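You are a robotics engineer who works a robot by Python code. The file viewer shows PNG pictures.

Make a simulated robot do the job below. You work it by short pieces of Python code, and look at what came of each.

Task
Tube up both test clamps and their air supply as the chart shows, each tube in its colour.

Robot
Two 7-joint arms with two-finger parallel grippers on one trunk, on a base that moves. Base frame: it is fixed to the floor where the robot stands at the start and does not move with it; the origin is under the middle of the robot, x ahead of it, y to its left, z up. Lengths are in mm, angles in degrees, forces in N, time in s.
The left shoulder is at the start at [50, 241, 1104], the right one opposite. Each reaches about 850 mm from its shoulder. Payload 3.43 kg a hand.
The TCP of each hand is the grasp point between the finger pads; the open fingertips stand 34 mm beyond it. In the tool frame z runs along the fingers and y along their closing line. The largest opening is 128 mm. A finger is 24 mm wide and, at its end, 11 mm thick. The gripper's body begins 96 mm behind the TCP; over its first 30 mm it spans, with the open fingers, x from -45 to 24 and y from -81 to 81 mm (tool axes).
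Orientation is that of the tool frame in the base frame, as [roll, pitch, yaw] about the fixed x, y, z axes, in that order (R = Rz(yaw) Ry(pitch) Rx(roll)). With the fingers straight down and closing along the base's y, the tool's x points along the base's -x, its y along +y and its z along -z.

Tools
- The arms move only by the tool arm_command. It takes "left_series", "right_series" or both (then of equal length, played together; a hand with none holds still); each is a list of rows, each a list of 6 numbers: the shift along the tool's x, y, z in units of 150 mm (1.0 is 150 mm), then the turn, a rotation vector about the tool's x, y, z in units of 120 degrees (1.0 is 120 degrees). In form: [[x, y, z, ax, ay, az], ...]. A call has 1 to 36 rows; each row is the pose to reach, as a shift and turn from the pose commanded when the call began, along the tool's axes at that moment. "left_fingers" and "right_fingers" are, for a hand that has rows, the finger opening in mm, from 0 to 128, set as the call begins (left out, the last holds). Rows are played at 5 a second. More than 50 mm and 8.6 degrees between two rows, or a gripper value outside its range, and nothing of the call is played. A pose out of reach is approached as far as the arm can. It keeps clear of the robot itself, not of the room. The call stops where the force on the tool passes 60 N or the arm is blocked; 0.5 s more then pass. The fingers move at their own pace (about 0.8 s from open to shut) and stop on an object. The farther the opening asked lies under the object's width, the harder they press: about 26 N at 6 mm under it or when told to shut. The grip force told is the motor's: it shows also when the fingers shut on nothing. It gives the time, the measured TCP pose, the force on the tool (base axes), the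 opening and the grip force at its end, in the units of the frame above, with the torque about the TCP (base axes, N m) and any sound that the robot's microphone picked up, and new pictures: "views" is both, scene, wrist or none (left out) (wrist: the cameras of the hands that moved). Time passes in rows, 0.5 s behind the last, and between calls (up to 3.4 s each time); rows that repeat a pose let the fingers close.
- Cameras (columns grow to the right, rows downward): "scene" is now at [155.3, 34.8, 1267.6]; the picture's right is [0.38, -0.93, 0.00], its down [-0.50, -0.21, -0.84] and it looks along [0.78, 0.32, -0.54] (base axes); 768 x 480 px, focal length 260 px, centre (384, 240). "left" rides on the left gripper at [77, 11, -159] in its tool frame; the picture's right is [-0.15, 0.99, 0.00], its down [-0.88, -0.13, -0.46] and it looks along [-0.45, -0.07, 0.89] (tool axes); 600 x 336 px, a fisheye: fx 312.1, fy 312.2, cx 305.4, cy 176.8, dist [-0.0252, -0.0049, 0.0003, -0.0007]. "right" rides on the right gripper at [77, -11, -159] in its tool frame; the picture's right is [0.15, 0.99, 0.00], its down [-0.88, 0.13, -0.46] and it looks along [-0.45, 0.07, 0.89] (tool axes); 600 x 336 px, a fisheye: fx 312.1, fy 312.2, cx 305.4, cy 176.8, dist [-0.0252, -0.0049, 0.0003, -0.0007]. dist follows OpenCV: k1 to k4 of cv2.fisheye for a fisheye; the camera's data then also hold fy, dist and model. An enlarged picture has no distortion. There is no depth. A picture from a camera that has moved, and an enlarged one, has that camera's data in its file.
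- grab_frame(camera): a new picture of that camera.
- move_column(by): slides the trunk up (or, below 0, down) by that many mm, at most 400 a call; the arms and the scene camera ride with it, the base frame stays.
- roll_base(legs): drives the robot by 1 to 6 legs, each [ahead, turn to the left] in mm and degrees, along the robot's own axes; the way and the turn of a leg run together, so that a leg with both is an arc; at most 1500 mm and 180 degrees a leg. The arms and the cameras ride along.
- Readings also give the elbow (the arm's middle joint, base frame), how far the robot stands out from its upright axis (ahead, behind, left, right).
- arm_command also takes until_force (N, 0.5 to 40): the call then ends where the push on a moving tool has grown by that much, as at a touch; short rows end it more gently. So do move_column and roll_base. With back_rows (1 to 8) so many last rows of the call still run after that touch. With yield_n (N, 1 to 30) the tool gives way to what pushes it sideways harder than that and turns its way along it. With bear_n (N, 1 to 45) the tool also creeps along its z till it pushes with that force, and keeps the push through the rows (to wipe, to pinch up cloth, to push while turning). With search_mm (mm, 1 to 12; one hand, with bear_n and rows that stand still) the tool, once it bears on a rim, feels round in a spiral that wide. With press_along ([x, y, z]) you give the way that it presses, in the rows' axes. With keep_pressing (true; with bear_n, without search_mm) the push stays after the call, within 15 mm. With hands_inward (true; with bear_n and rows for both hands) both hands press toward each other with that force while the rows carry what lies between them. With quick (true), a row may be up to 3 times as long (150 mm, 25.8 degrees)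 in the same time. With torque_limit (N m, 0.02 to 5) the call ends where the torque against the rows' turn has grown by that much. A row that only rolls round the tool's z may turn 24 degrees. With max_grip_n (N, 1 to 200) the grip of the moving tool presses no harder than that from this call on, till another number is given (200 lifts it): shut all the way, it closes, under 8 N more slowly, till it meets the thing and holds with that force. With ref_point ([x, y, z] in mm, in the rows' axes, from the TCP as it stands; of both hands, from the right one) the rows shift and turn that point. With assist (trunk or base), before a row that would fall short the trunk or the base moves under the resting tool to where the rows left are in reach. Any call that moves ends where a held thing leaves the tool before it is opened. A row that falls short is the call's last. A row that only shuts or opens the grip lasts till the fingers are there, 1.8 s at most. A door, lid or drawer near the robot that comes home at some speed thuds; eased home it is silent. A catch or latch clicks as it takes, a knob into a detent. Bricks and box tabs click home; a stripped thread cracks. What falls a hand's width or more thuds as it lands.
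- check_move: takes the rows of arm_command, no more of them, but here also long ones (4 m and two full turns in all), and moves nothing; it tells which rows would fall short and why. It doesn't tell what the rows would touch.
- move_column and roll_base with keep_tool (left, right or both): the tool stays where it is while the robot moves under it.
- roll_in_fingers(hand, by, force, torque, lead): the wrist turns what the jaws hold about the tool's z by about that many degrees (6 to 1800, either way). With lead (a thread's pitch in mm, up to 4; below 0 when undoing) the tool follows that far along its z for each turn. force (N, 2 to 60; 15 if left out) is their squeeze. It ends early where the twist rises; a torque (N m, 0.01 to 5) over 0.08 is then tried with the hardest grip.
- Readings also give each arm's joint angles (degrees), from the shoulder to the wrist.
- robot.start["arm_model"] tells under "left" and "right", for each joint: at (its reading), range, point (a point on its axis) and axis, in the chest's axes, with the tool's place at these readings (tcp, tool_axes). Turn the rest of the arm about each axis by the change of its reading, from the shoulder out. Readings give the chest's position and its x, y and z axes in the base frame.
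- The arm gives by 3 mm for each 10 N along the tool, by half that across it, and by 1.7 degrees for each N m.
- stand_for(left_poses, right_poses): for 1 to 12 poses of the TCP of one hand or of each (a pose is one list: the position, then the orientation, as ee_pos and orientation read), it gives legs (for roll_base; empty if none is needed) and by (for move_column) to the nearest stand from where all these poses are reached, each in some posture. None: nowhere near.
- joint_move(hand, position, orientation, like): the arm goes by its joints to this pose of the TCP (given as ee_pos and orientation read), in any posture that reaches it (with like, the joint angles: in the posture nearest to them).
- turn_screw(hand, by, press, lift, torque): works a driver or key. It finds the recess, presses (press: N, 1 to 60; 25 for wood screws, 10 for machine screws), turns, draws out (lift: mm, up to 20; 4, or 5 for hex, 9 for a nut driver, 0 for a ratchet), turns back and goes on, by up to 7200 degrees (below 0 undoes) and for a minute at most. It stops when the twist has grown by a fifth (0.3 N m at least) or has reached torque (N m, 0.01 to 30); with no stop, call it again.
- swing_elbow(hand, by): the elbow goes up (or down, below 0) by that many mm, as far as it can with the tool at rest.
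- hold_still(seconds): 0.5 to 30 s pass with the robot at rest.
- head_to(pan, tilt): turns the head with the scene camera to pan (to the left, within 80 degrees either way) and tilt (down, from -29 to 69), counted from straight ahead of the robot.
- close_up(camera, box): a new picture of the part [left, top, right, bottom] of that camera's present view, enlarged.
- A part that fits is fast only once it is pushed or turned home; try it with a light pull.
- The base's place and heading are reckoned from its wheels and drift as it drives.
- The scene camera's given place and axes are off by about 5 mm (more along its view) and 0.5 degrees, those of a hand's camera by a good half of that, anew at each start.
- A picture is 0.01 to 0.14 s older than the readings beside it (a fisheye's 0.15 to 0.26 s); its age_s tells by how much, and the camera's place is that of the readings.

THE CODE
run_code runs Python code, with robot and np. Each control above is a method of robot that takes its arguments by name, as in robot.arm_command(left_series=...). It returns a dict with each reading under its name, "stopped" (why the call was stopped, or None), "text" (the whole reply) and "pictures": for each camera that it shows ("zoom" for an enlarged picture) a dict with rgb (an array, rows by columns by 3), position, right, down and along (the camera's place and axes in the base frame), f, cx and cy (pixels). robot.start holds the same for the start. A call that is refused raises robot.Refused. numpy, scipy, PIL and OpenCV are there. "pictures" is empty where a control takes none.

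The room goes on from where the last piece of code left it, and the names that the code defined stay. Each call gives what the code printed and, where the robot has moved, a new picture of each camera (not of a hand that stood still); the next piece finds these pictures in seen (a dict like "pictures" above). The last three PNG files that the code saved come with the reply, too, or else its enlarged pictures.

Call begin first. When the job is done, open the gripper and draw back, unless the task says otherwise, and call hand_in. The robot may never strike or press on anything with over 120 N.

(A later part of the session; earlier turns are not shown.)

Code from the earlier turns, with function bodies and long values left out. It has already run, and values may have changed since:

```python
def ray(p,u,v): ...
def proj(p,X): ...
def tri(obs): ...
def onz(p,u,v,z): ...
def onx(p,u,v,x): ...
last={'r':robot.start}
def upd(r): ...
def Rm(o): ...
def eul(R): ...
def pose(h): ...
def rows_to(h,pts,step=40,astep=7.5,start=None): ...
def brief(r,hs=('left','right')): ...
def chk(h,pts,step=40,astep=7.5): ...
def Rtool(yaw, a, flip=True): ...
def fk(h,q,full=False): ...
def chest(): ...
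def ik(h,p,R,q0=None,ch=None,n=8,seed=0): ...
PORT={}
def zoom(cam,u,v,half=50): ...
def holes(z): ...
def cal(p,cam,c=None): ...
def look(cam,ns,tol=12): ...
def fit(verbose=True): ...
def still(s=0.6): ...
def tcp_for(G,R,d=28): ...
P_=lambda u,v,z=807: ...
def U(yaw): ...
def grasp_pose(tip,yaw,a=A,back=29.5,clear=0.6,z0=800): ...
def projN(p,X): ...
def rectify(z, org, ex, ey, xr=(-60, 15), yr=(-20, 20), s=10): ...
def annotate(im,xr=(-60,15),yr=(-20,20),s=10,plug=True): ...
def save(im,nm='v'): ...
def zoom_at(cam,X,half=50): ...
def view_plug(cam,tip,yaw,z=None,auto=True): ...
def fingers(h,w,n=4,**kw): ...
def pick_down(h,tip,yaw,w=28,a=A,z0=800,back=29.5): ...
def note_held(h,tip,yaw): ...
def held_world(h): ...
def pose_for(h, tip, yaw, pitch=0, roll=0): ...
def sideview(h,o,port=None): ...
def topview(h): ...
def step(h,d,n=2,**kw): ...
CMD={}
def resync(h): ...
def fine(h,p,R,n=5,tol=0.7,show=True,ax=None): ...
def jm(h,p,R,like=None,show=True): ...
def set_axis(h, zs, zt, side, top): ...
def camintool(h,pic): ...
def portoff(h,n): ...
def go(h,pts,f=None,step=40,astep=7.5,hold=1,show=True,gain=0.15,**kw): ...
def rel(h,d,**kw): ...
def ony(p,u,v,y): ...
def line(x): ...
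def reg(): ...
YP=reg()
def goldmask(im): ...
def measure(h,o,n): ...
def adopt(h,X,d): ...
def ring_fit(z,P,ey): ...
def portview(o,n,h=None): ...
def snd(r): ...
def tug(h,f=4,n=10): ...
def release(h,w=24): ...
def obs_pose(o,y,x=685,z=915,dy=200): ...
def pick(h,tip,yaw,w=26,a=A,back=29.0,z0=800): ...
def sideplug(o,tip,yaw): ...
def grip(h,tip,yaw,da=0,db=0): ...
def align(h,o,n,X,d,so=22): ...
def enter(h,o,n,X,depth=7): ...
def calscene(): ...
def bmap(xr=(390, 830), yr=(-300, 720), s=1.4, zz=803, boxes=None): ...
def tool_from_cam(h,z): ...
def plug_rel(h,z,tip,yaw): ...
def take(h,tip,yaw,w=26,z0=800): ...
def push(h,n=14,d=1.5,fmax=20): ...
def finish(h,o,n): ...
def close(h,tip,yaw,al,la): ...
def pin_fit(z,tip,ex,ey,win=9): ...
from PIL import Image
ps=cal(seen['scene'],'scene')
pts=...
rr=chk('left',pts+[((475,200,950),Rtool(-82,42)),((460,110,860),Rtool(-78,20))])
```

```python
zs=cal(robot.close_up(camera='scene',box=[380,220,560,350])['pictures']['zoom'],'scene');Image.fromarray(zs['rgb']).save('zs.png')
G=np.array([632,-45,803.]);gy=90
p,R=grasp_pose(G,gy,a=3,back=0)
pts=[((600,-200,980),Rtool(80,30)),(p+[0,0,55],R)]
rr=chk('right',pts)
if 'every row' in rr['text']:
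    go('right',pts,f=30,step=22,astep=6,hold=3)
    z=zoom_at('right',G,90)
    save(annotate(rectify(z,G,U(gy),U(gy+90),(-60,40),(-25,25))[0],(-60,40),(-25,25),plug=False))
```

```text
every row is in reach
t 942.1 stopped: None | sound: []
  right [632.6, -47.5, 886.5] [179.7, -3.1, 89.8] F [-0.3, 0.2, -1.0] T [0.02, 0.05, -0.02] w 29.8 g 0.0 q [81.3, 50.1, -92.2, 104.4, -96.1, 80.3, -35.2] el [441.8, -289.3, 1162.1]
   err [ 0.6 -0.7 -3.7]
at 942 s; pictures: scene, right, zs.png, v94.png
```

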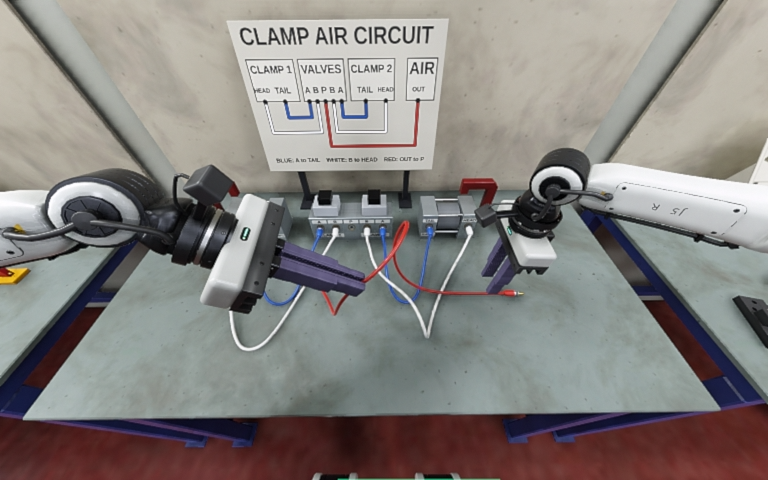

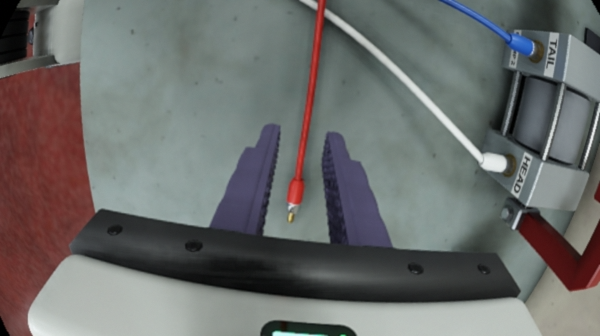

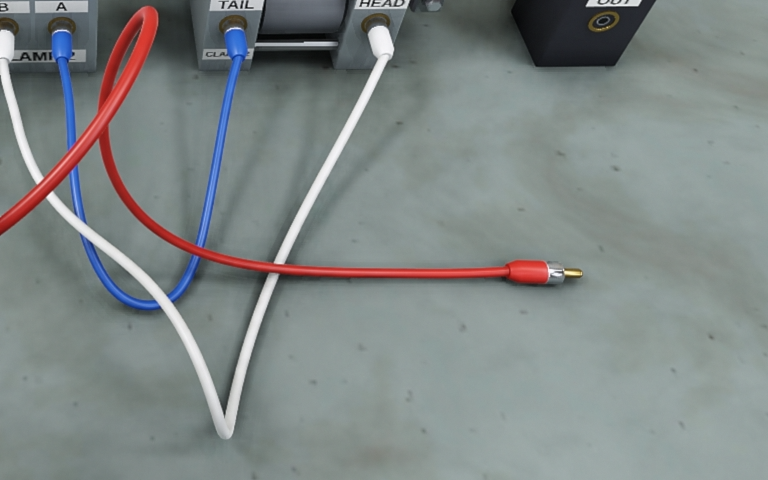

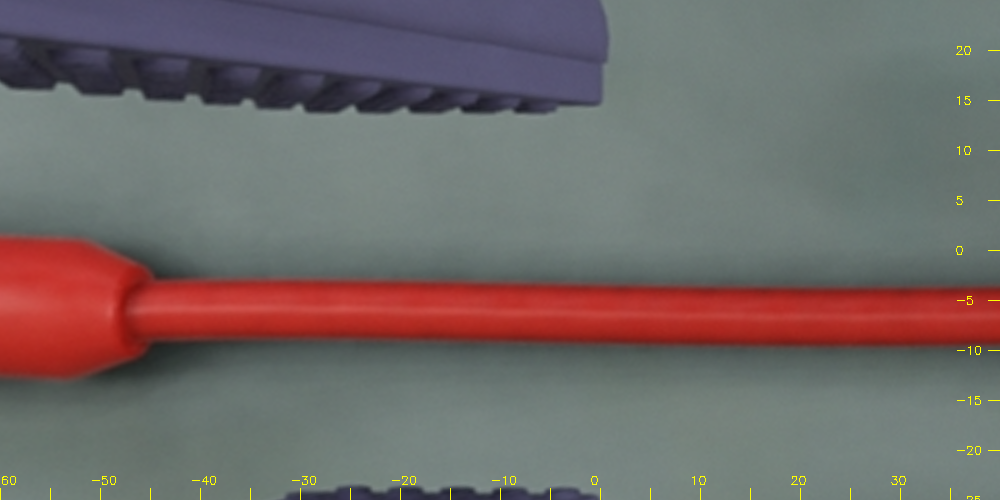

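```python
G=np.array([638.4,-42,803.]);gy=89.5
p,R=pick('right',G,gy,w=20,a=3,back=0)
rel('right',[0,0,0.3],step=2,show=False)
fingers('right',0,8,max_grip_n=12)
c=CMD['right'][0]
pts=[(c+[0,-20,40],None),(c+[-20,-80,85],Rtool(105,3)),((590,-230,925),Rtool(135,3))]
rr=chk('right',pts)
if 'every row' in rr['text'] and 3<last['r']['right_gripper_width']<8:
    r=go('right',pts,step=12,astep=4,hold=3);print(snd(r))
```

```text
t 946.3 stopped: stopped in row 5 (right hand): the force on the tool changed by as much as was asked; the commanded pose now lies on the row's line, as far along as the tool got | sound: []
  right [639.8, -42.6, 835.2] [-179.9, -3.1, 89.2] F [-1.2, -0.2, -0.8] T [-0.01, 0.0, -0.03] w 19.7 g 0.1 q [76.0, 47.0, -94.1, 98.9, -99.9, 75.2, -36.2] el [452.0, -277.1, 1136.9]
   err [1.4 1.2 4.6]
touch dz [1.4 1.2 0.6]
t 949.5 stopped: None | sound: []
  right [639.8, -42.6, 835.4] [-179.9, -3.1, 89.2] F [0.8, 0.6, 0.6] T [-0.01, 0.0, 0.01] w 5.3 g 13.5 q [76.0, 47.0, -94.0, 99.0, -99.9, 75.2, -36.2] el [447.1, -278.7, 1139.7]
every row is in reach
t 954.4 stopped: None | sound: []
  right [591.5, -230.2, 925.3] [-179.8, -2.9, 135.1] F [0.4, 1.2, -1.0] T [0.03, 0.04, -0.02] w 5.3 g 13.3 q [82.5, 75.7, -87.4, 103.6, -90.2, 87.0, -107.4] el [329.6, -360.9, 1183.9]
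   err [ 1.5 -0.2  0.3]
[]
at 954 s; pictures: scene, right
```

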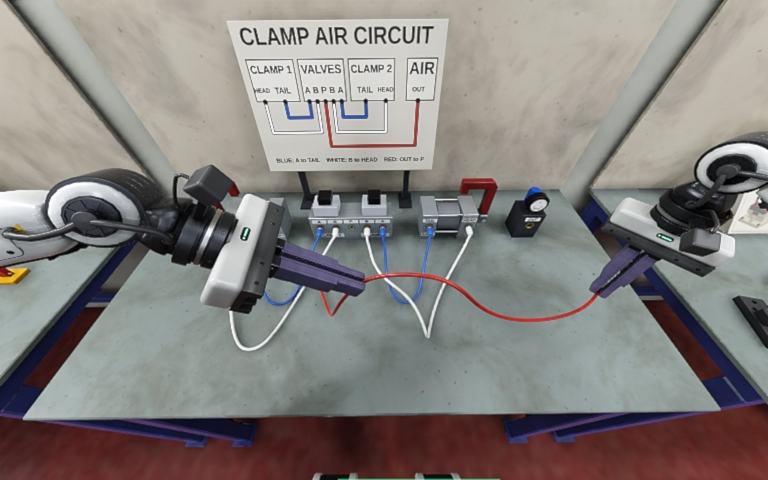

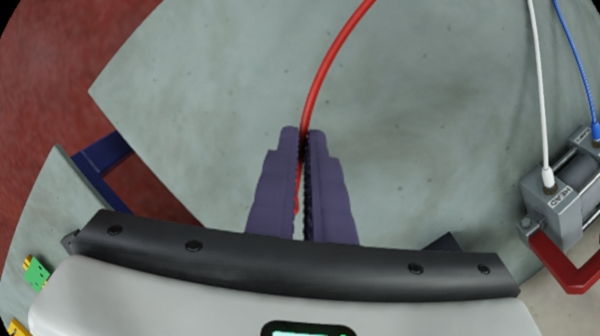

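```python
pl_=[((478,205,955),Rtool(-84,42))]
pr_=[((670,-245,925),Rtool(165,3))]
pl2=[((462,130,875),Rtool(-86,20))]
a=chk('left',pl_+pl2);b=chk('right',pr_)
if 'every row' in a['text'] and 'every row' in b['text']:
    r=go('left',pl_,step=10,astep=4,hold=1);print(snd(r))
    r=go('right',pr_,step=10,astep=4,hold=1);print(snd(r))
    r=go('left',pl2,step=10,astep=4,hold=2);print(snd(r))
```

```text
every row is in reach
every row is in reach
t 959.4 stopped: None | sound: []
  left [477.5, 205.5, 954.2] [-179.8, -42.1, -84.3] F [-0.5, 0.0, -0.4] T [0.01, -0.03, -0.03] w 5.7 g 14.0 q [79.8, 54.8, -97.6, 140.2, -108.8, 42.4, 3.8] el [424.8, 659.9, 1161.7]
   err [-0.5  0.5 -0.8]
[]
t 961.8 stopped: None | sound: []
  right [671.0, -245.6, 924.5] [-179.8, -3.0, 165.3] F [-0.1, -0.2, -0.2] T [0.0, 0.05, -0.02] w 5.3 g 12.9 q [82.4, 61.9, -86.7, 81.6, -91.5, 88.7, -145.8] el [395.3, -330.1, 1183.8]
   err [ 1.  -0.6 -0.5]
[]
t 964.8 stopped: None | sound: []
  left [462.9, 129.2, 875.5] [179.8, -20.1, -86.0] F [0.3, 0.3, -0.5] T [-0.02, -0.02, -0.04] w 5.7 g 13.0 q [78.2, 19.0, -102.2, 123.5, -116.0, 64.4, 23.0] el [525.5, 499.4, 1138.3]
   err [ 0.9 -0.8  0.5]
[]
at 965 s; pictures: scene, right, left
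```

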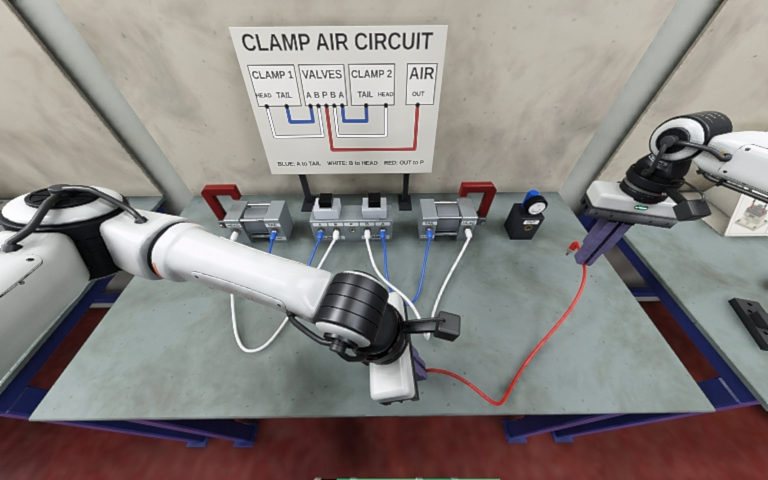

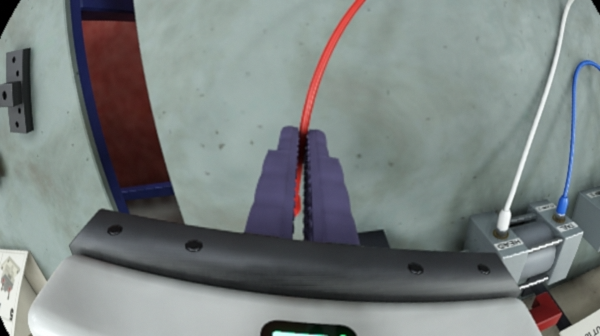

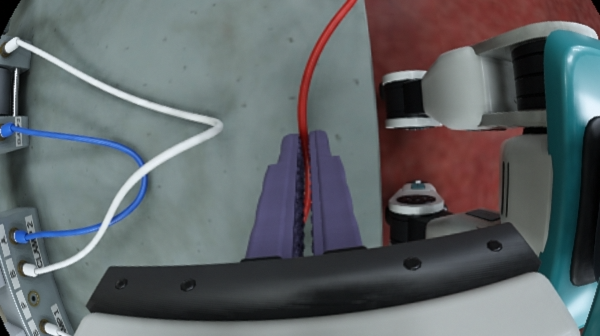

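```python
pr_=[((715,-285,915),Rtool(168,3))]
pl2=[((476,140,855),Rtool(-86,12)),((478,142,840),Rtool(-86,8))]
a=chk('left',pl2);b=chk('right',pr_)
if 'every row' in a['text'] and 'every row' in b['text']:
    r=go('right',pr_,step=10,astep=4,hold=1);print(snd(r))
    r=go('left',pl2,step=6,astep=3,hold=2);print(snd(r))
```

```text
every row is in reach
every row is in reach
t 967.8 stopped: None | sound: []
  right [713.8, -284.2, 915.3] [-179.8, -3.1, 167.8] F [-0.3, 0.2, -0.9] T [-0.01, 0.02, 0.02] w 5.3 g 13.3 q [82.0, 53.9, -86.5, 61.2, -91.7, 88.0, -160.7] el [426.8, -303.7, 1174.2]
   err [-1.2  0.8  0.3]
[]
t 969.9 stopped: None | sound: []
  left [478.1, 141.5, 840.4] [-179.8, -8.0, -86.2] F [-0.1, 0.7, 0.0] T [0.02, -0.02, -0.03] w 5.7 g 13.7 q [78.5, 11.6, -105.4, 113.5, -110.7, 71.2, 19.8] el [534.9, 463.2, 1138.7]
   err [ 0.1 -0.5  0.4]
[]
at 970 s; pictures: scene, right, left
```

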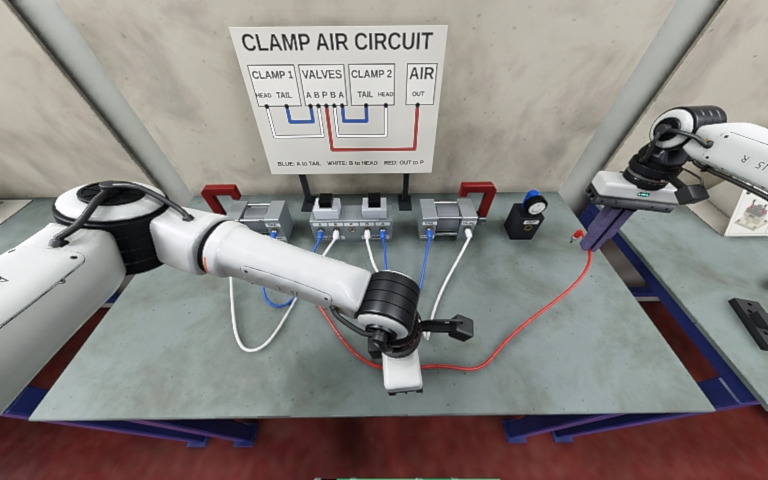

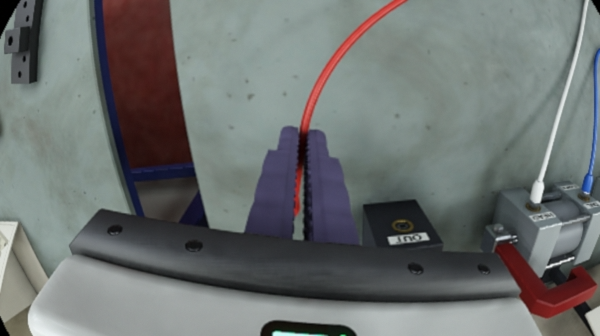

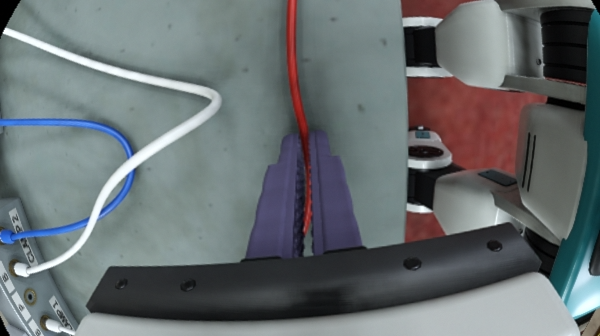

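```python
r=go('right',[((715,-285,879),None),((690,-280,862),None),((655,-272,839),None)],step=5,hold=2);print(snd(r))
r=fingers('right',24,4);print(snd(r))
c=CMD['right'][0];r=go('right',[(c+[0,0,25],None),(c+[-10,0,90],None)],step=15);print(snd(r))
r=fingers('left',24,4);print(snd(r))
c=CMD['left'][0];pts=[(c+[0,0,25],None),(c+[20,40,120],Rtool(-70,15)),((600,420,990),Rtool(-25,20))]
a=chk('left',pts)
if 'every row' in a['text']:r=go('left',pts,step=22,astep=6);print(snd(r))
r=upd(robot.head_to(pan=0,tilt=56))
bmap(xr=(390,830),yr=(-380,480),s=1.4,boxes=([230,130,550,370],[400,130,720,370]))
```

```text
t 978.2 stopped: None | sound: []
  right [656.3, -271.1, 838.5] [-179.8, -3.1, 167.8] F [-0.6, -0.1, 0.0] T [0.01, 0.01, 0.06] w 5.3 g 14.1 q [72.1, 62.5, -88.1, 77.3, -93.7, 77.4, -152.8] el [382.3, -330.5, 1158.8]
   err [ 1.3  0.9 -0.5]
[]
t 979.6 stopped: None | sound: []
  right [656.3, -271.3, 838.5] [-179.8, -3.1, 168.2] F [0.1, -0.6, -0.7] T [0.02, 0.01, -0.01] w 24.4 g 0.1 q [72.1, 62.5, -88.1, 77.3, -93.7, 77.4, -153.2] el [382.3, -330.5, 1158.8]
[]
t 981.4 stopped: None | sound: []
  right [645.3, -271.4, 928.1] [-179.8, -3.1, 168.1] F [0.3, 0.3, -0.2] T [-0.01, 0.0, 0.03] w 24.4 g 0.1 q [80.0, 67.6, -83.8, 85.3, -92.1, 89.3, -150.8] el [364.7, -340.6, 1184.0]
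   err [ 0.1  0.5 -0.8]
[]
t 982.8 stopped: None | sound: []
  left [478.2, 141.4, 840.5] [-179.8, -8.1, -86.3] F [0.3, 0.0, -0.1] T [-0.02, 0.0, -0.01] w 24.7 g 0.3 q [78.5, 11.6, -105.4, 113.5, -110.6, 71.1, 19.8] el [534.9, 463.2, 1138.7]
[]
every row is in reach
t 987.4 stopped: None | sound: []
  left [600.6, 419.1, 989.4] [179.8, -20.0, -25.5] F [-0.3, -0.5, -0.3] T [0.0, 0.0, -0.01] w 23.7 g 0.1 q [93.8, 69.8, -91.0, 129.1, -98.8, 74.7, 35.4] el [361.2, 701.7, 1204.7]
   err [ 0.6 -0.9 -0.6]
[]
at 988 s; pictures: scene, right, left, m95.png
```

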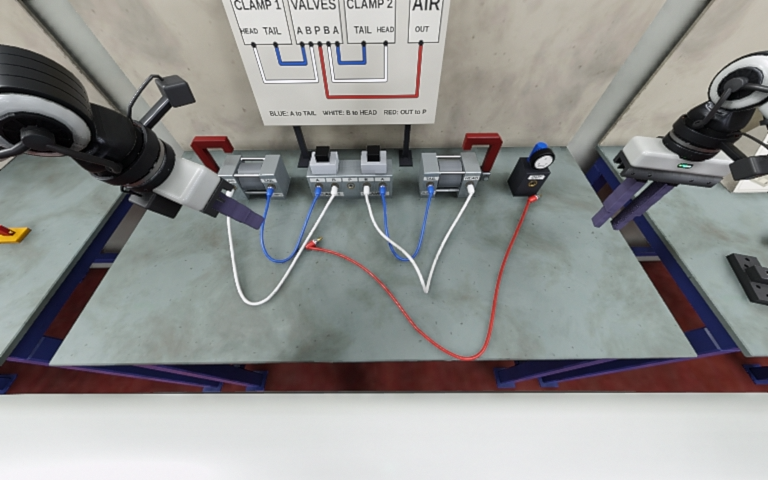

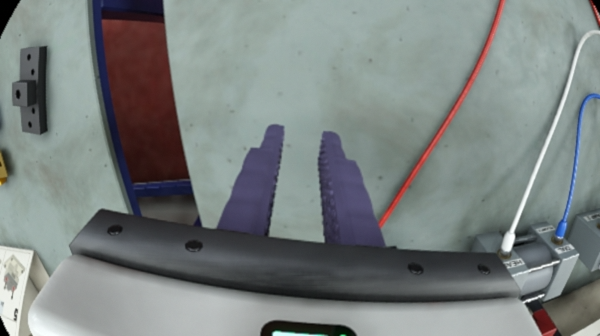

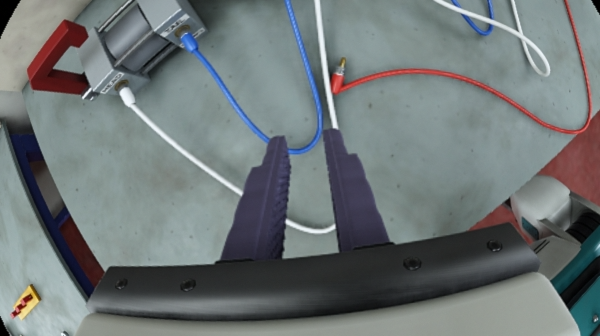

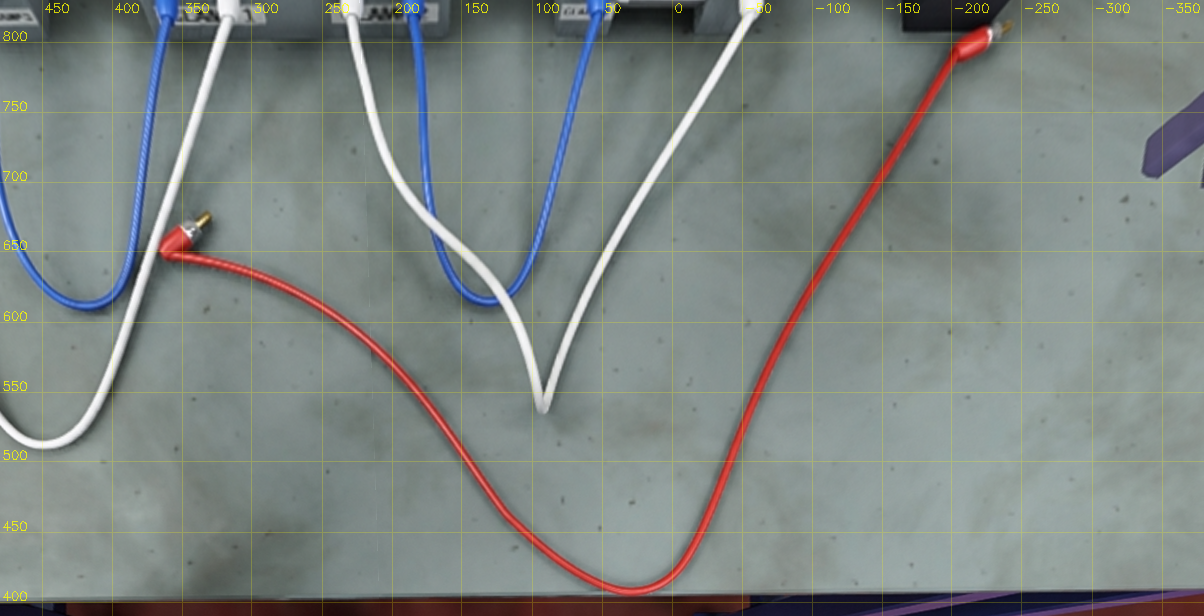

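```python
G=np.array([636,305,803.]);gy=71
p,R=grasp_pose(G,gy,a=3,back=0)
pts=[(p+[0,10,90],Rtool(30,8)),(p+[0,0,50],R)]
rr=chk('left',pts)
if 'every row' in rr['text']:
    go('left',pts,f=22,step=22,astep=6,hold=3)
    z=zoom_at('left',G,90)
    save(annotate(rectify(z,G,U(gy),U(gy+90),(-40,70),(-40,25))[0],(-40,70),(-40,25),plug=False))
```

```text
every row is in reach
t 992.6 stopped: None | sound: []
  left [636.0, 302.8, 883.7] [180.0, -3.3, 70.9] F [-0.2, 0.4, -0.4] T [0.0, 0.02, 0.02] w 21.8 g 0.0 q [81.2, 31.2, -92.8, 99.3, -100.7, 86.4, 140.0] el [506.6, 561.2, 1154.1]
   err [ 0.6 -0.5 -1.5]
at 993 s; pictures: scene, left, v96.png
```

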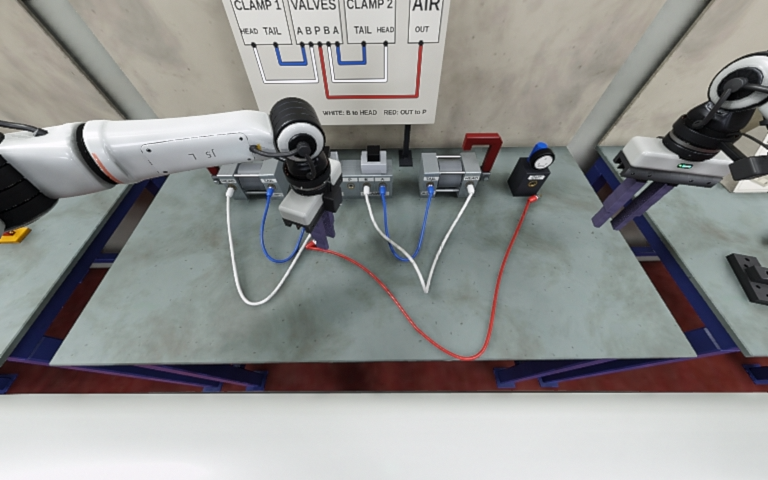

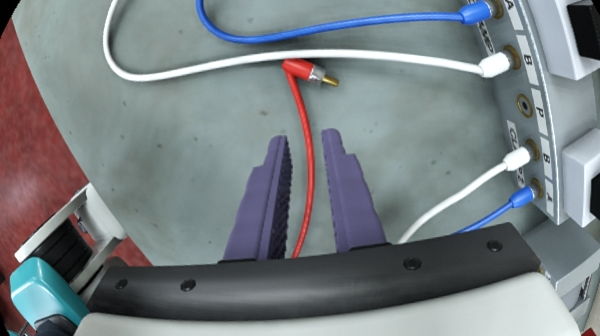

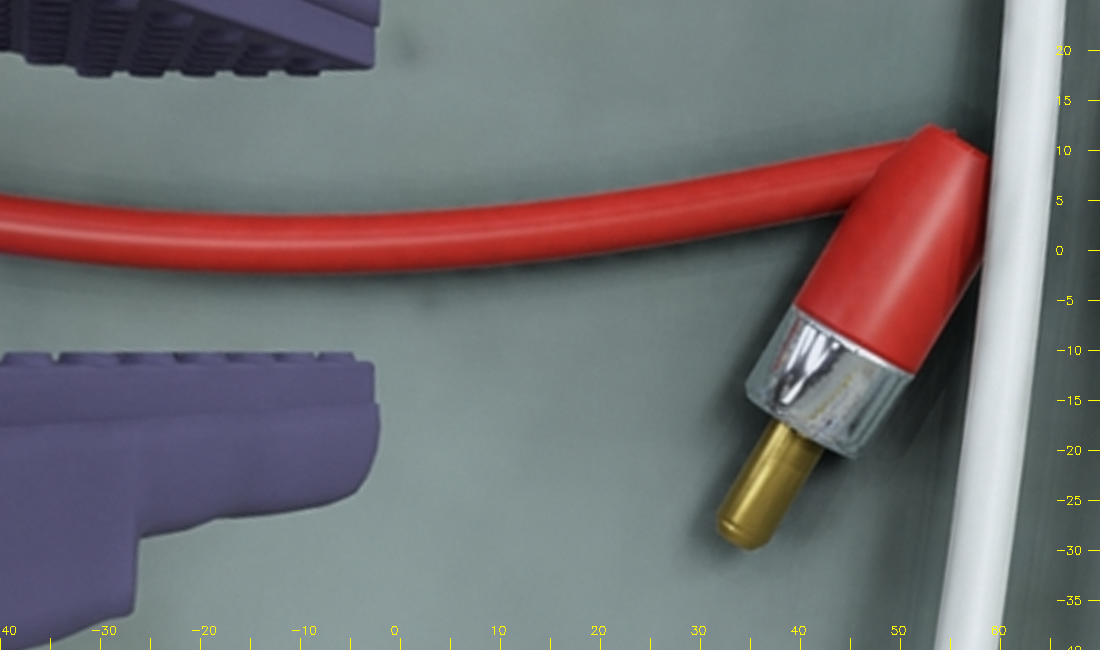

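```python
G=G+3*U(71)+1.0*U(161);gy=74
p,R=pick('left',G,gy,w=20,a=3,back=0)
rel('left',[0,0,0.3],step=2,show=False)
fingers('left',0,8,max_grip_n=12)
c=CMD['left'][0]
pts=[(c+[14,-16,3],Rtool(66,3)),(c+[25,-28,35],Rtool(52,3)),((680,268,912),Rtool(25,3)),((690,265,912),Rtool(14,3))]
rr=chk('left',pts)
if 'every row' in rr['text'] and 3<last['r']['left_gripper_width']<8:
    r=go('left',pts,step=8,astep=4,hold=4);print(snd(r))
```

```text
t 997.0 stopped: stopped in row 6 (left hand): the force on the tool changed by as much as was asked; the commanded pose now lies on the row's line, as far along as the tool got | sound: []
  left [636.9, 304.6, 833.4] [-180.0, -2.9, 74.0] F [-0.5, 0.6, -0.1] T [0.01, 0.0, -0.02] w 20.0 g 0.0 q [76.1, 30.7, -94.9, 96.2, -105.1, 81.7, 141.6] el [501.1, 557.6, 1128.5]
   err [ 1.4 -1.9  2.8]
touch dz [ 1.4 -1.9 -1.2]
t 1000.3 stopped: None | sound: []
  left [635.2, 305.9, 837.1] [-180.0, -2.9, 74.0] F [0.4, -0.5, 0.4] T [0.01, 0.03, 0.0] w 5.4 g 12.7 q [76.2, 30.8, -94.8, 96.3, -105.0, 81.8, 141.7] el [502.0, 561.5, 1130.5]
every row is in reach
t 1004.8 stopped: None | sound: []
  left [690.5, 267.5, 912.4] [179.8, -3.2, 14.2] F [-0.4, -0.9, -0.8] T [-0.01, 0.02, -0.01] w 5.4 g 13.3 q [84.9, 23.6, -91.8, 86.4, -97.6, 85.0, 77.6] el [524.8, 525.4, 1174.0]
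   err [0.5 2.5 0.4]
[]
at 1005 s; pictures: scene, left
```

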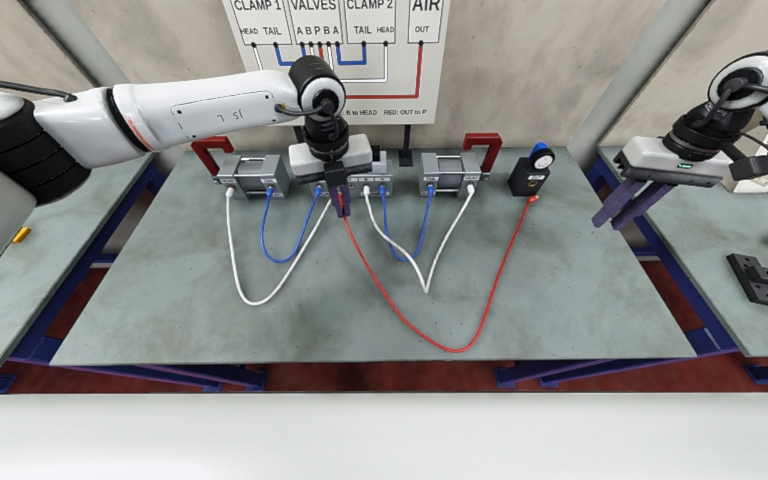

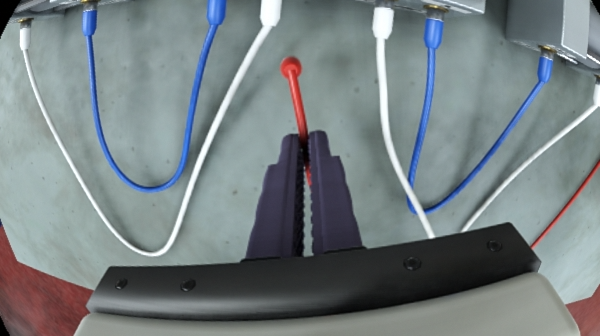

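```python
r=go('left',[((695,250,879),Rtool(25,3)),((672,240,862),Rtool(28,3)),((642,228,838),Rtool(30,3))],step=5,astep=3,hold=2);print(snd(r))
r=fingers('left',14,4);print(snd(r))
r=fingers('left',24,3);print(snd(r))
c=CMD['left'][0];r=go('left',[(c+[0,0,25],None),(c+[20,15,55],Rtool(25,18))],step=12,astep=5,hold=3);print(snd(r))
```

```text
t 1013.7 stopped: None | sound: []
  left [640.1, 229.2, 838.5] [-179.9, -2.9, 29.7] F [-0.2, -0.2, 0.2] T [-0.06, 0.01, 0.01] w 5.4 g 13.1 q [77.3, 18.9, -95.7, 90.0, -105.1, 81.0, 103.0] el [525.9, 499.1, 1130.5]
   err [-1.9  1.2  0.5]
[]
t 1015.1 stopped: None | sound: []
  left [640.0, 229.1, 838.4] [-179.8, -3.0, 29.7] F [0.1, -0.3, 0.1] T [0.02, -0.01, -0.01] w 13.5 g 0.0 q [77.3, 18.9, -95.7, 90.0, -105.1, 81.0, 103.0] el [525.9, 499.1, 1130.5]
[]
t 1016.1 stopped: None | sound: []
  left [640.0, 229.2, 838.4] [-179.8, -3.0, 29.7] F [-0.4, -0.3, -0.1] T [-0.04, 0.01, 0.0] w 24.8 g 0.0 q [77.3, 18.9, -95.7, 90.0, -105.1, 81.0, 103.0] el [525.9, 499.1, 1130.5]
[]
t 1018.2 stopped: None | sound: []
  left [660.4, 242.6, 894.1] [180.0, -18.3, 25.1] F [0.2, 0.4, 0.2] T [0.0, -0.02, -0.01] w 24.8 g 0.1 q [85.3, 19.2, -99.0, 99.9, -113.7, 85.9, 108.8] el [531.1, 500.4, 1170.9]
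   err [-1.3 -0.6  1. ]
[]
at 1018 s; pictures: scene, left
```

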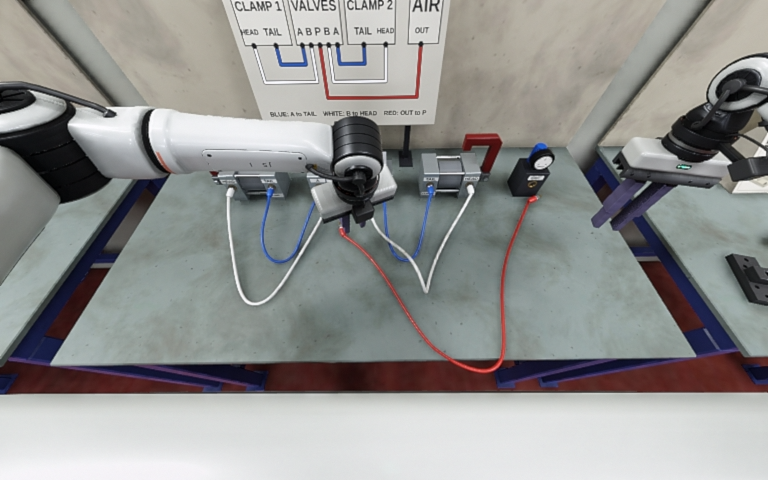

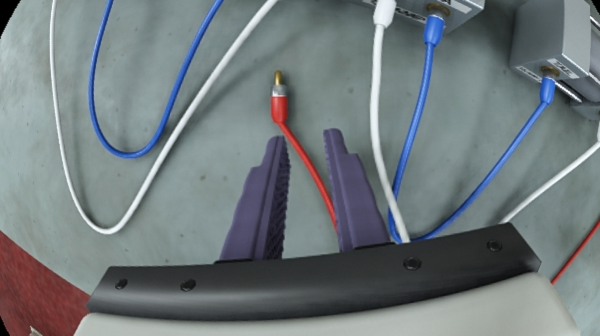

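```python
pl=cal(seen['left'],'left');t=onz(pl,278,71,805);b=onz(pl,280,122,807);yaw=np.degrees(np.arctan2(*(t-b)[1::-1]));print(t,b,yaw)
t[2]=806
p,R=grasp_pose(t,yaw)
go('left',[(p+[0,0,40],R)],f=26,step=15,astep=5,hold=3)
tip,yaw,z=view_plug('left',t,yaw)
```

```text
[721.7 292.5 805. ] [679.9 277.5 807. ] 19.76932033137163
t 1019.9 stopped: None | sound: []
  left [683.2, 280.5, 877.3] [-179.8, -20.1, 19.6] F [0.7, 0.4, 0.2] T [-0.01, 0.01, 0.01] w 27.4 g 0.1 q [84.4, 25.3, -101.4, 100.5, -117.8, 80.5, 100.1] el [521.2, 529.6, 1167.6]
   err [0.2 1.9 0.6]
tip [721.6 290.7 806. ] yaw 19.0
at 1020 s; pictures: scene, left, v97.png
```

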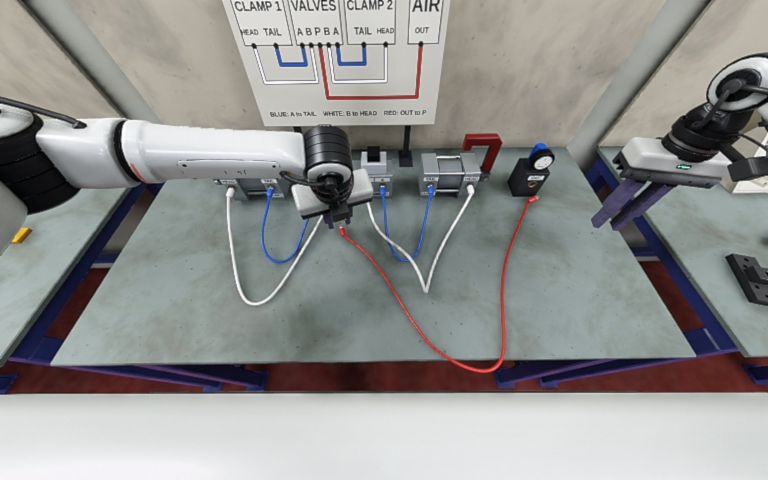

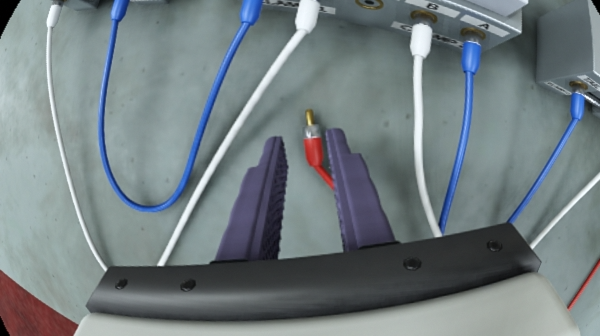

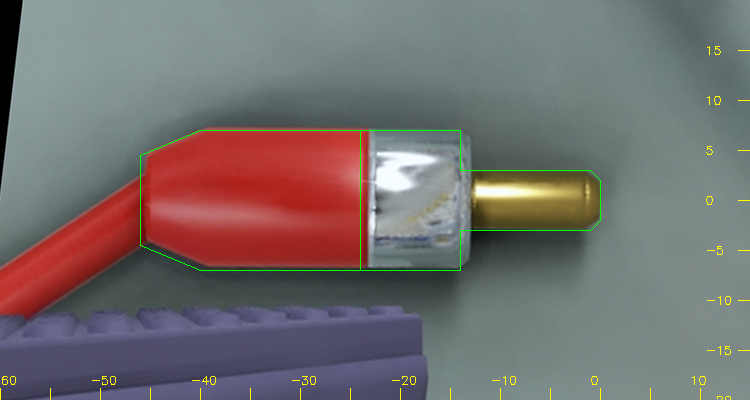

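```python
tip,yaw,al,la=take('left',tip+0.6*U(yaw),yaw,w=24)
```

```text
t 1024.2 stopped: stopped in row 8 (left hand): the force on the tool changed by as much as was asked; the commanded pose now lies on the row's line, as far along as the tool got | sound: []
  left [684.0, 278.1, 836.3] [-179.9, -19.9, 18.8] F [0.5, -0.3, 0.9] T [0.0, 0.05, -0.03] w 24.7 g 0.2 q [80.1, 24.1, -103.4, 97.2, -122.0, 76.6, 99.9] el [519.2, 526.8, 1144.5]
   err [0.3 0.4 4.2]
touch dz [0.3 0.4 0.2]
tip [722.6 291.4 806. ] yaw 18.8
rel 28.7 0.4 0.0
at 1024 s; pictures: scene, left, v98.png
```

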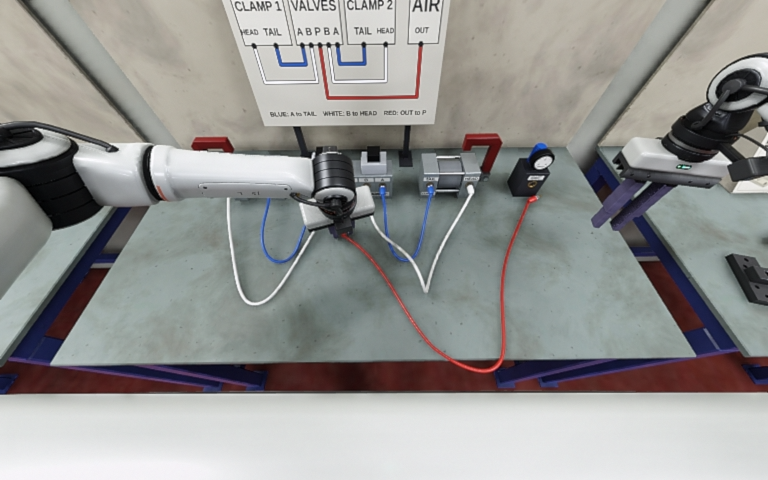

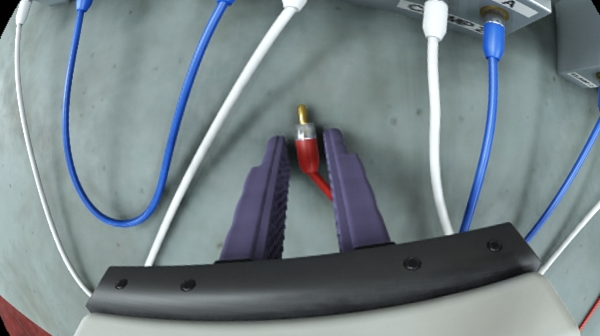

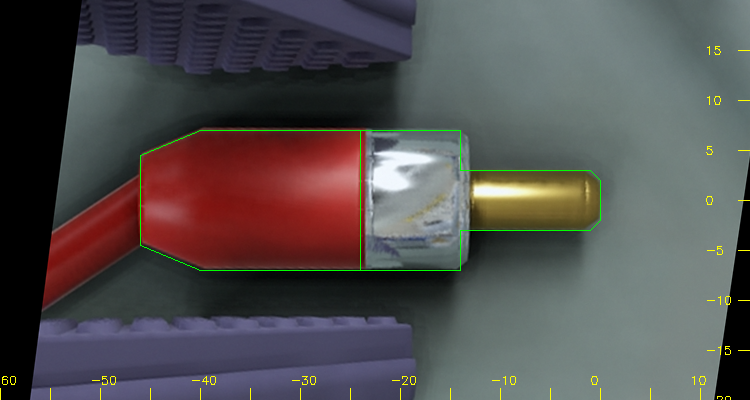

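```python
tip,yaw=close('left',tip,yaw,al,la)
c=CMD['left'][0];p,R=pose_for('left',PORT['P']-26*U(YP),YP,0)
pts=[(c+[0,0,20],None),(p-30*U(YP)+[0,0,4],R),(p,R)]
rr=chk('left',pts)
if 'every row' in rr['text'] and 11<last['r']['left_gripper_width']<15:
    r=go('left',pts,step=8,astep=4,hold=3,gain=0);print(snd(r))
    pr=[((640,-220,980),Rtool(110,25)),((660,-80,990),Rtool(75,60)),((685,40,955),Rtool(72,65))]
    rr=chk('right',pr)
    if 'every row' in rr['text']:
        r=go('right',pr,f=110,step=25,astep=6,hold=3);print(snd(r))
```

```text
t 1026.5 stopped: None | sound: []
  left [684.2, 277.5, 836.5] [180.0, -19.9, 18.9] F [0.1, 0.8, -0.1] T [0.01, -0.03, 0.05] w 13.1 g 25.7 q [80.2, 24.1, -103.3, 97.1, -121.9, 76.6, 99.8] el [520.3, 524.7, 1144.5]
tip [723.  291.3 806. ] yaw 18.8
rel [27.6  1.  -0.1]
every row is in reach
t 1029.6 stopped: None | sound: []
  left [740.1, 264.4, 878.3] [179.9, -20.3, 0.5] F [-0.6, -0.4, 0.2] T [0.02, -0.02, 0.0] w 13.1 g 25.6 q [84.2, 23.7, -100.0, 89.0, -115.0, 70.5, 72.4] el [522.7, 524.2, 1165.2]
   err [ 1.7  1.2 -1. ]
[]
every row is in reach
t 1035.5 stopped: None | sound: []
  right [683.1, 40.1, 956.7] [179.7, -65.1, 72.8] F [-0.8, -0.7, -0.5] T [0.05, 0.02, -0.01] w 109.6 g 0.0 q [64.4, 62.1, -83.5, 99.5, -39.0, 33.8, -77.4] el [380.8, -328.0, 1133.9]
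   err [-1.9  0.1  1.7]
[]
at 1036 s; pictures: scene, right, left, v99.png
```

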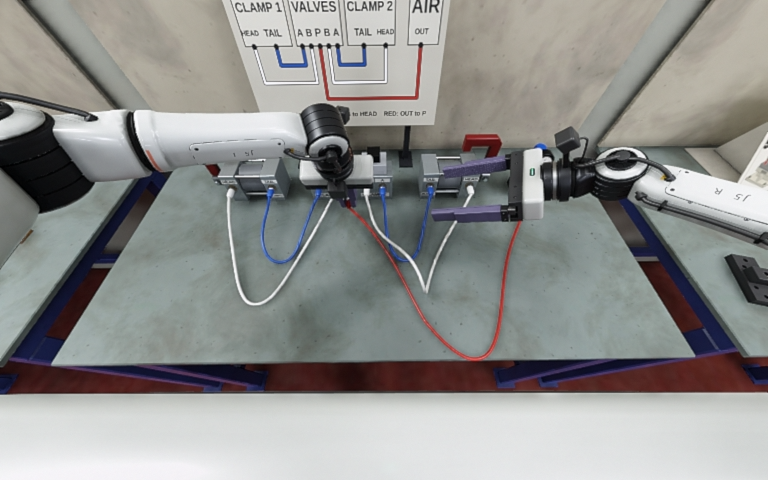

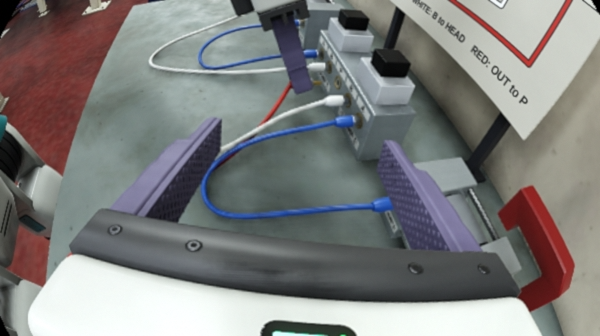

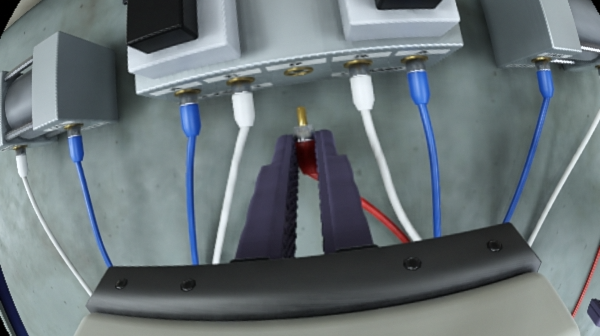

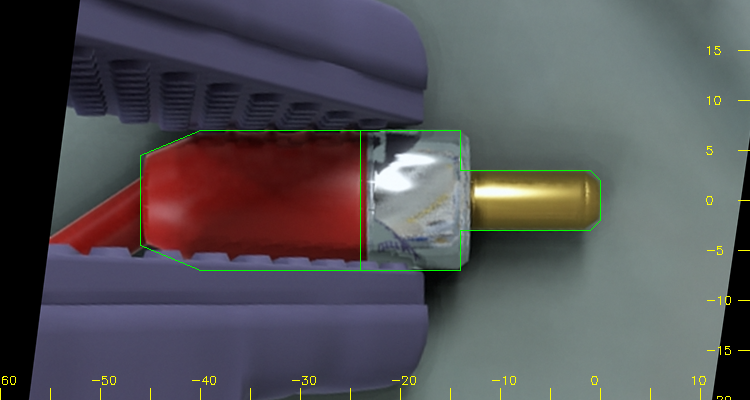

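```python
X,d=measure('left','right','P')
```

```text
left ring [ 1.  -0.8  5.5 19.7] pin a,b,ang,w [-24.2   1.9   0.    5.6]
right ring [ 2.  -1.7 10.9 24.6] pin a,b,ang,w [-25.3   0.6  -0.7   7. ]
tip off (along,left,up) [-24.1   1.9  -0.8] pitch -0.8 yaw 0.0
at 1036 s; pictures: v100.png
```

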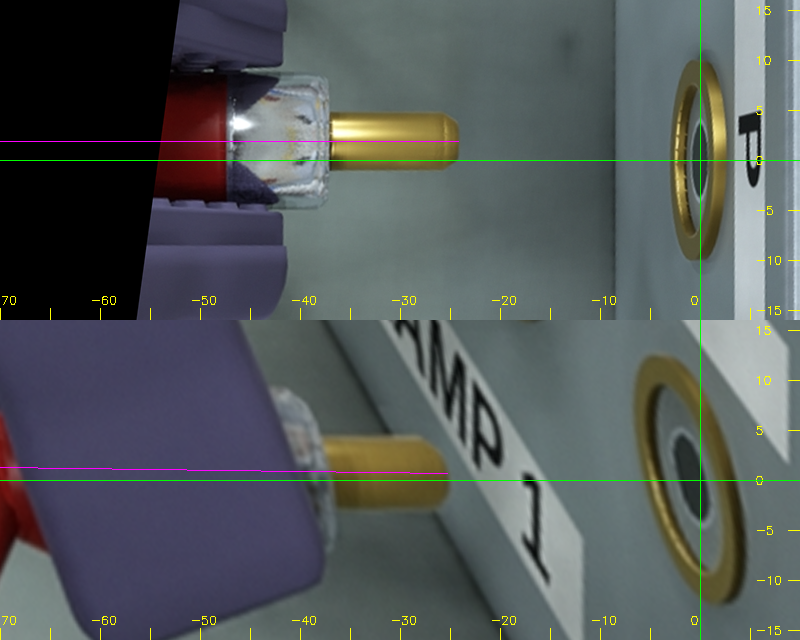

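```python
enter('left','right','P',X)
```

```text
t 1039.6 stopped: None | sound: []
  left [767.6, 262.5, 879.4] [180.0, -19.9, 0.5] F [-3.4, -0.2, -2.0] T [-0.03, 0.13, -0.03] w 13.1 g 26.2 q [83.8, 20.7, -99.0, 80.8, -112.7, 69.3, 66.9] el [529.1, 507.3, 1164.5]
   err [-1.9  0.9 -0.7]
[]
at 1040 s; pictures: scene, left, v101.png
```

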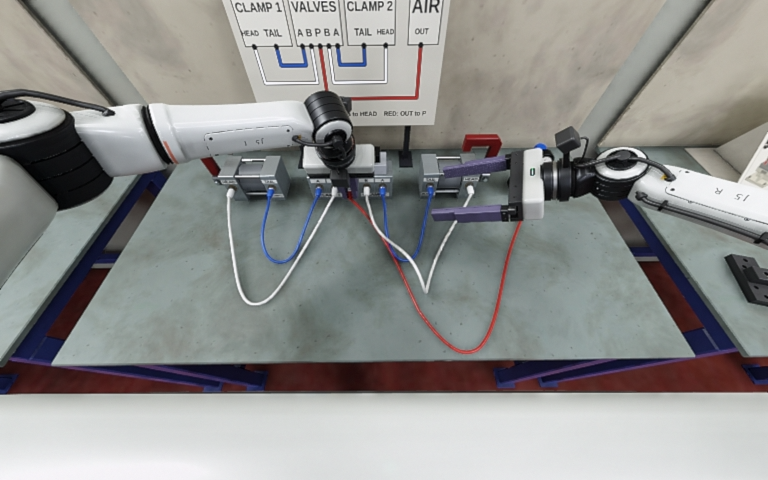

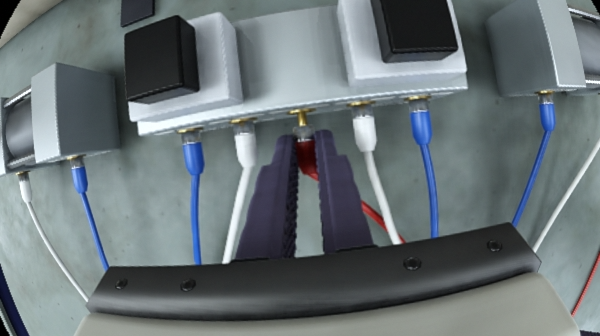

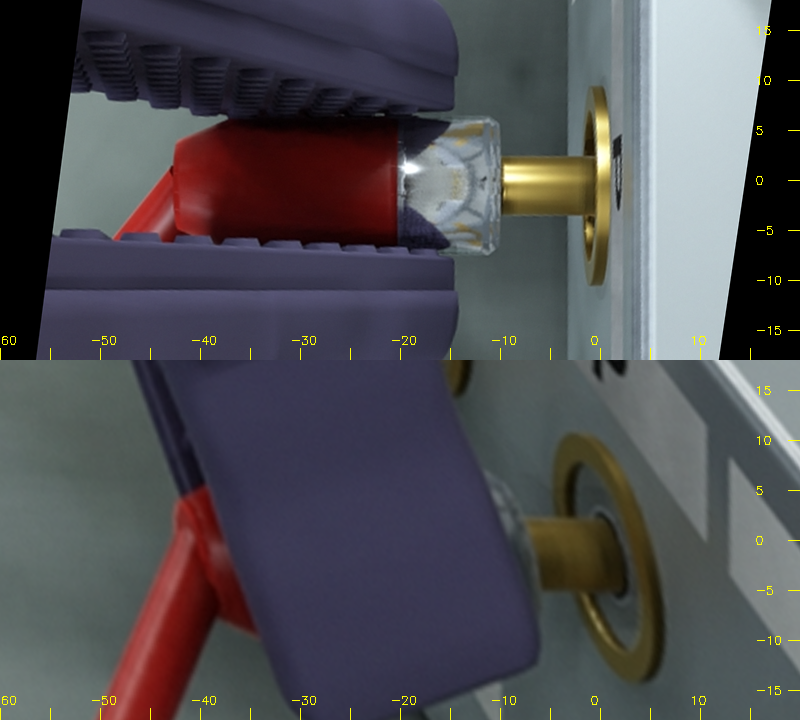

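```python
ok=finish('left','right','P');print(ok)
```

```text
0 [768.9 262.7 881.1] [-4.6  1.9 -0.2] 13.1 []
1 [770.5 262.5 879.2] [-3.4  1.1 -0.9] 13.1 []
2 [770.8 262.6 879.1] [-5.   0.7  0.7] 13.1 []
3 [771.6 262.  879.6] [-7.3  1.8  0.3] 13.1 []
4 [771.9 261.9 879.6] [-8.2  2.2  2. ] 13.1 []
5 [771.8 262.6 880. ] [-10.9   2.9   1.1] 13.1 []
6 [774.2 263.2 881.7] [-14.1   3.    0.9] 13.1 []
7 [775.6 262.2 881.5] [-9.8  3.1  0.4] 13.1 []
8 [777.5 262.4 879.6] [-11.    3.8   2.8] 13.1 ['heard: snap']
9 [777.6 262.5 879.7] [-13.6   1.4   2.3] 13.1 []
10 [777.7 262.4 879.7] [-20.3   4.8   6.3] 13.1 []
tug 4 [777.5 262.4 879.6] [-10.2, 1.9, 0.9] []
tug 4.0 [777.3 262.6 879.3] [-2.8, 1.1, -0.2] []
tug 1.9 [777.1 262.6 879.1] [1.7, 1.5, 0.0] []
tug 0.8 [777.  262.6 879.1] [4.8, 1.6, -2.5] []
moved in tug -0.7000000000000455
reseat [-7.5, 1.6, 2.2] []
[1.4, 2.0, -0.3]
t 1057.8 stopped: None | sound: []
  left [775.9, 262.6, 880.2] [-179.9, -20.3, 0.6] F [0.8, 0.6, -0.2] T [-0.02, -0.01, 0.02] w 21.9 g 0.1 q [83.5, 19.9, -98.6, 78.6, -112.9, 69.0, 65.7] el [529.2, 503.4, 1164.5]
[]
t 1060.2 stopped: None | sound: []
  left [727.2, 261.7, 962.4] [-179.9, -20.4, 0.6] F [-0.3, -0.3, -1.2] T [0.0, -0.02, 0.01] w 21.9 g 0.1 q [91.8, 25.5, -95.8, 95.0, -108.4, 78.4, 72.9] el [520.6, 533.1, 1206.3]
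   err [-1.6 -0.9  3.3]
[]
True
at 1060 s; pictures: scene, left, v102.png
```

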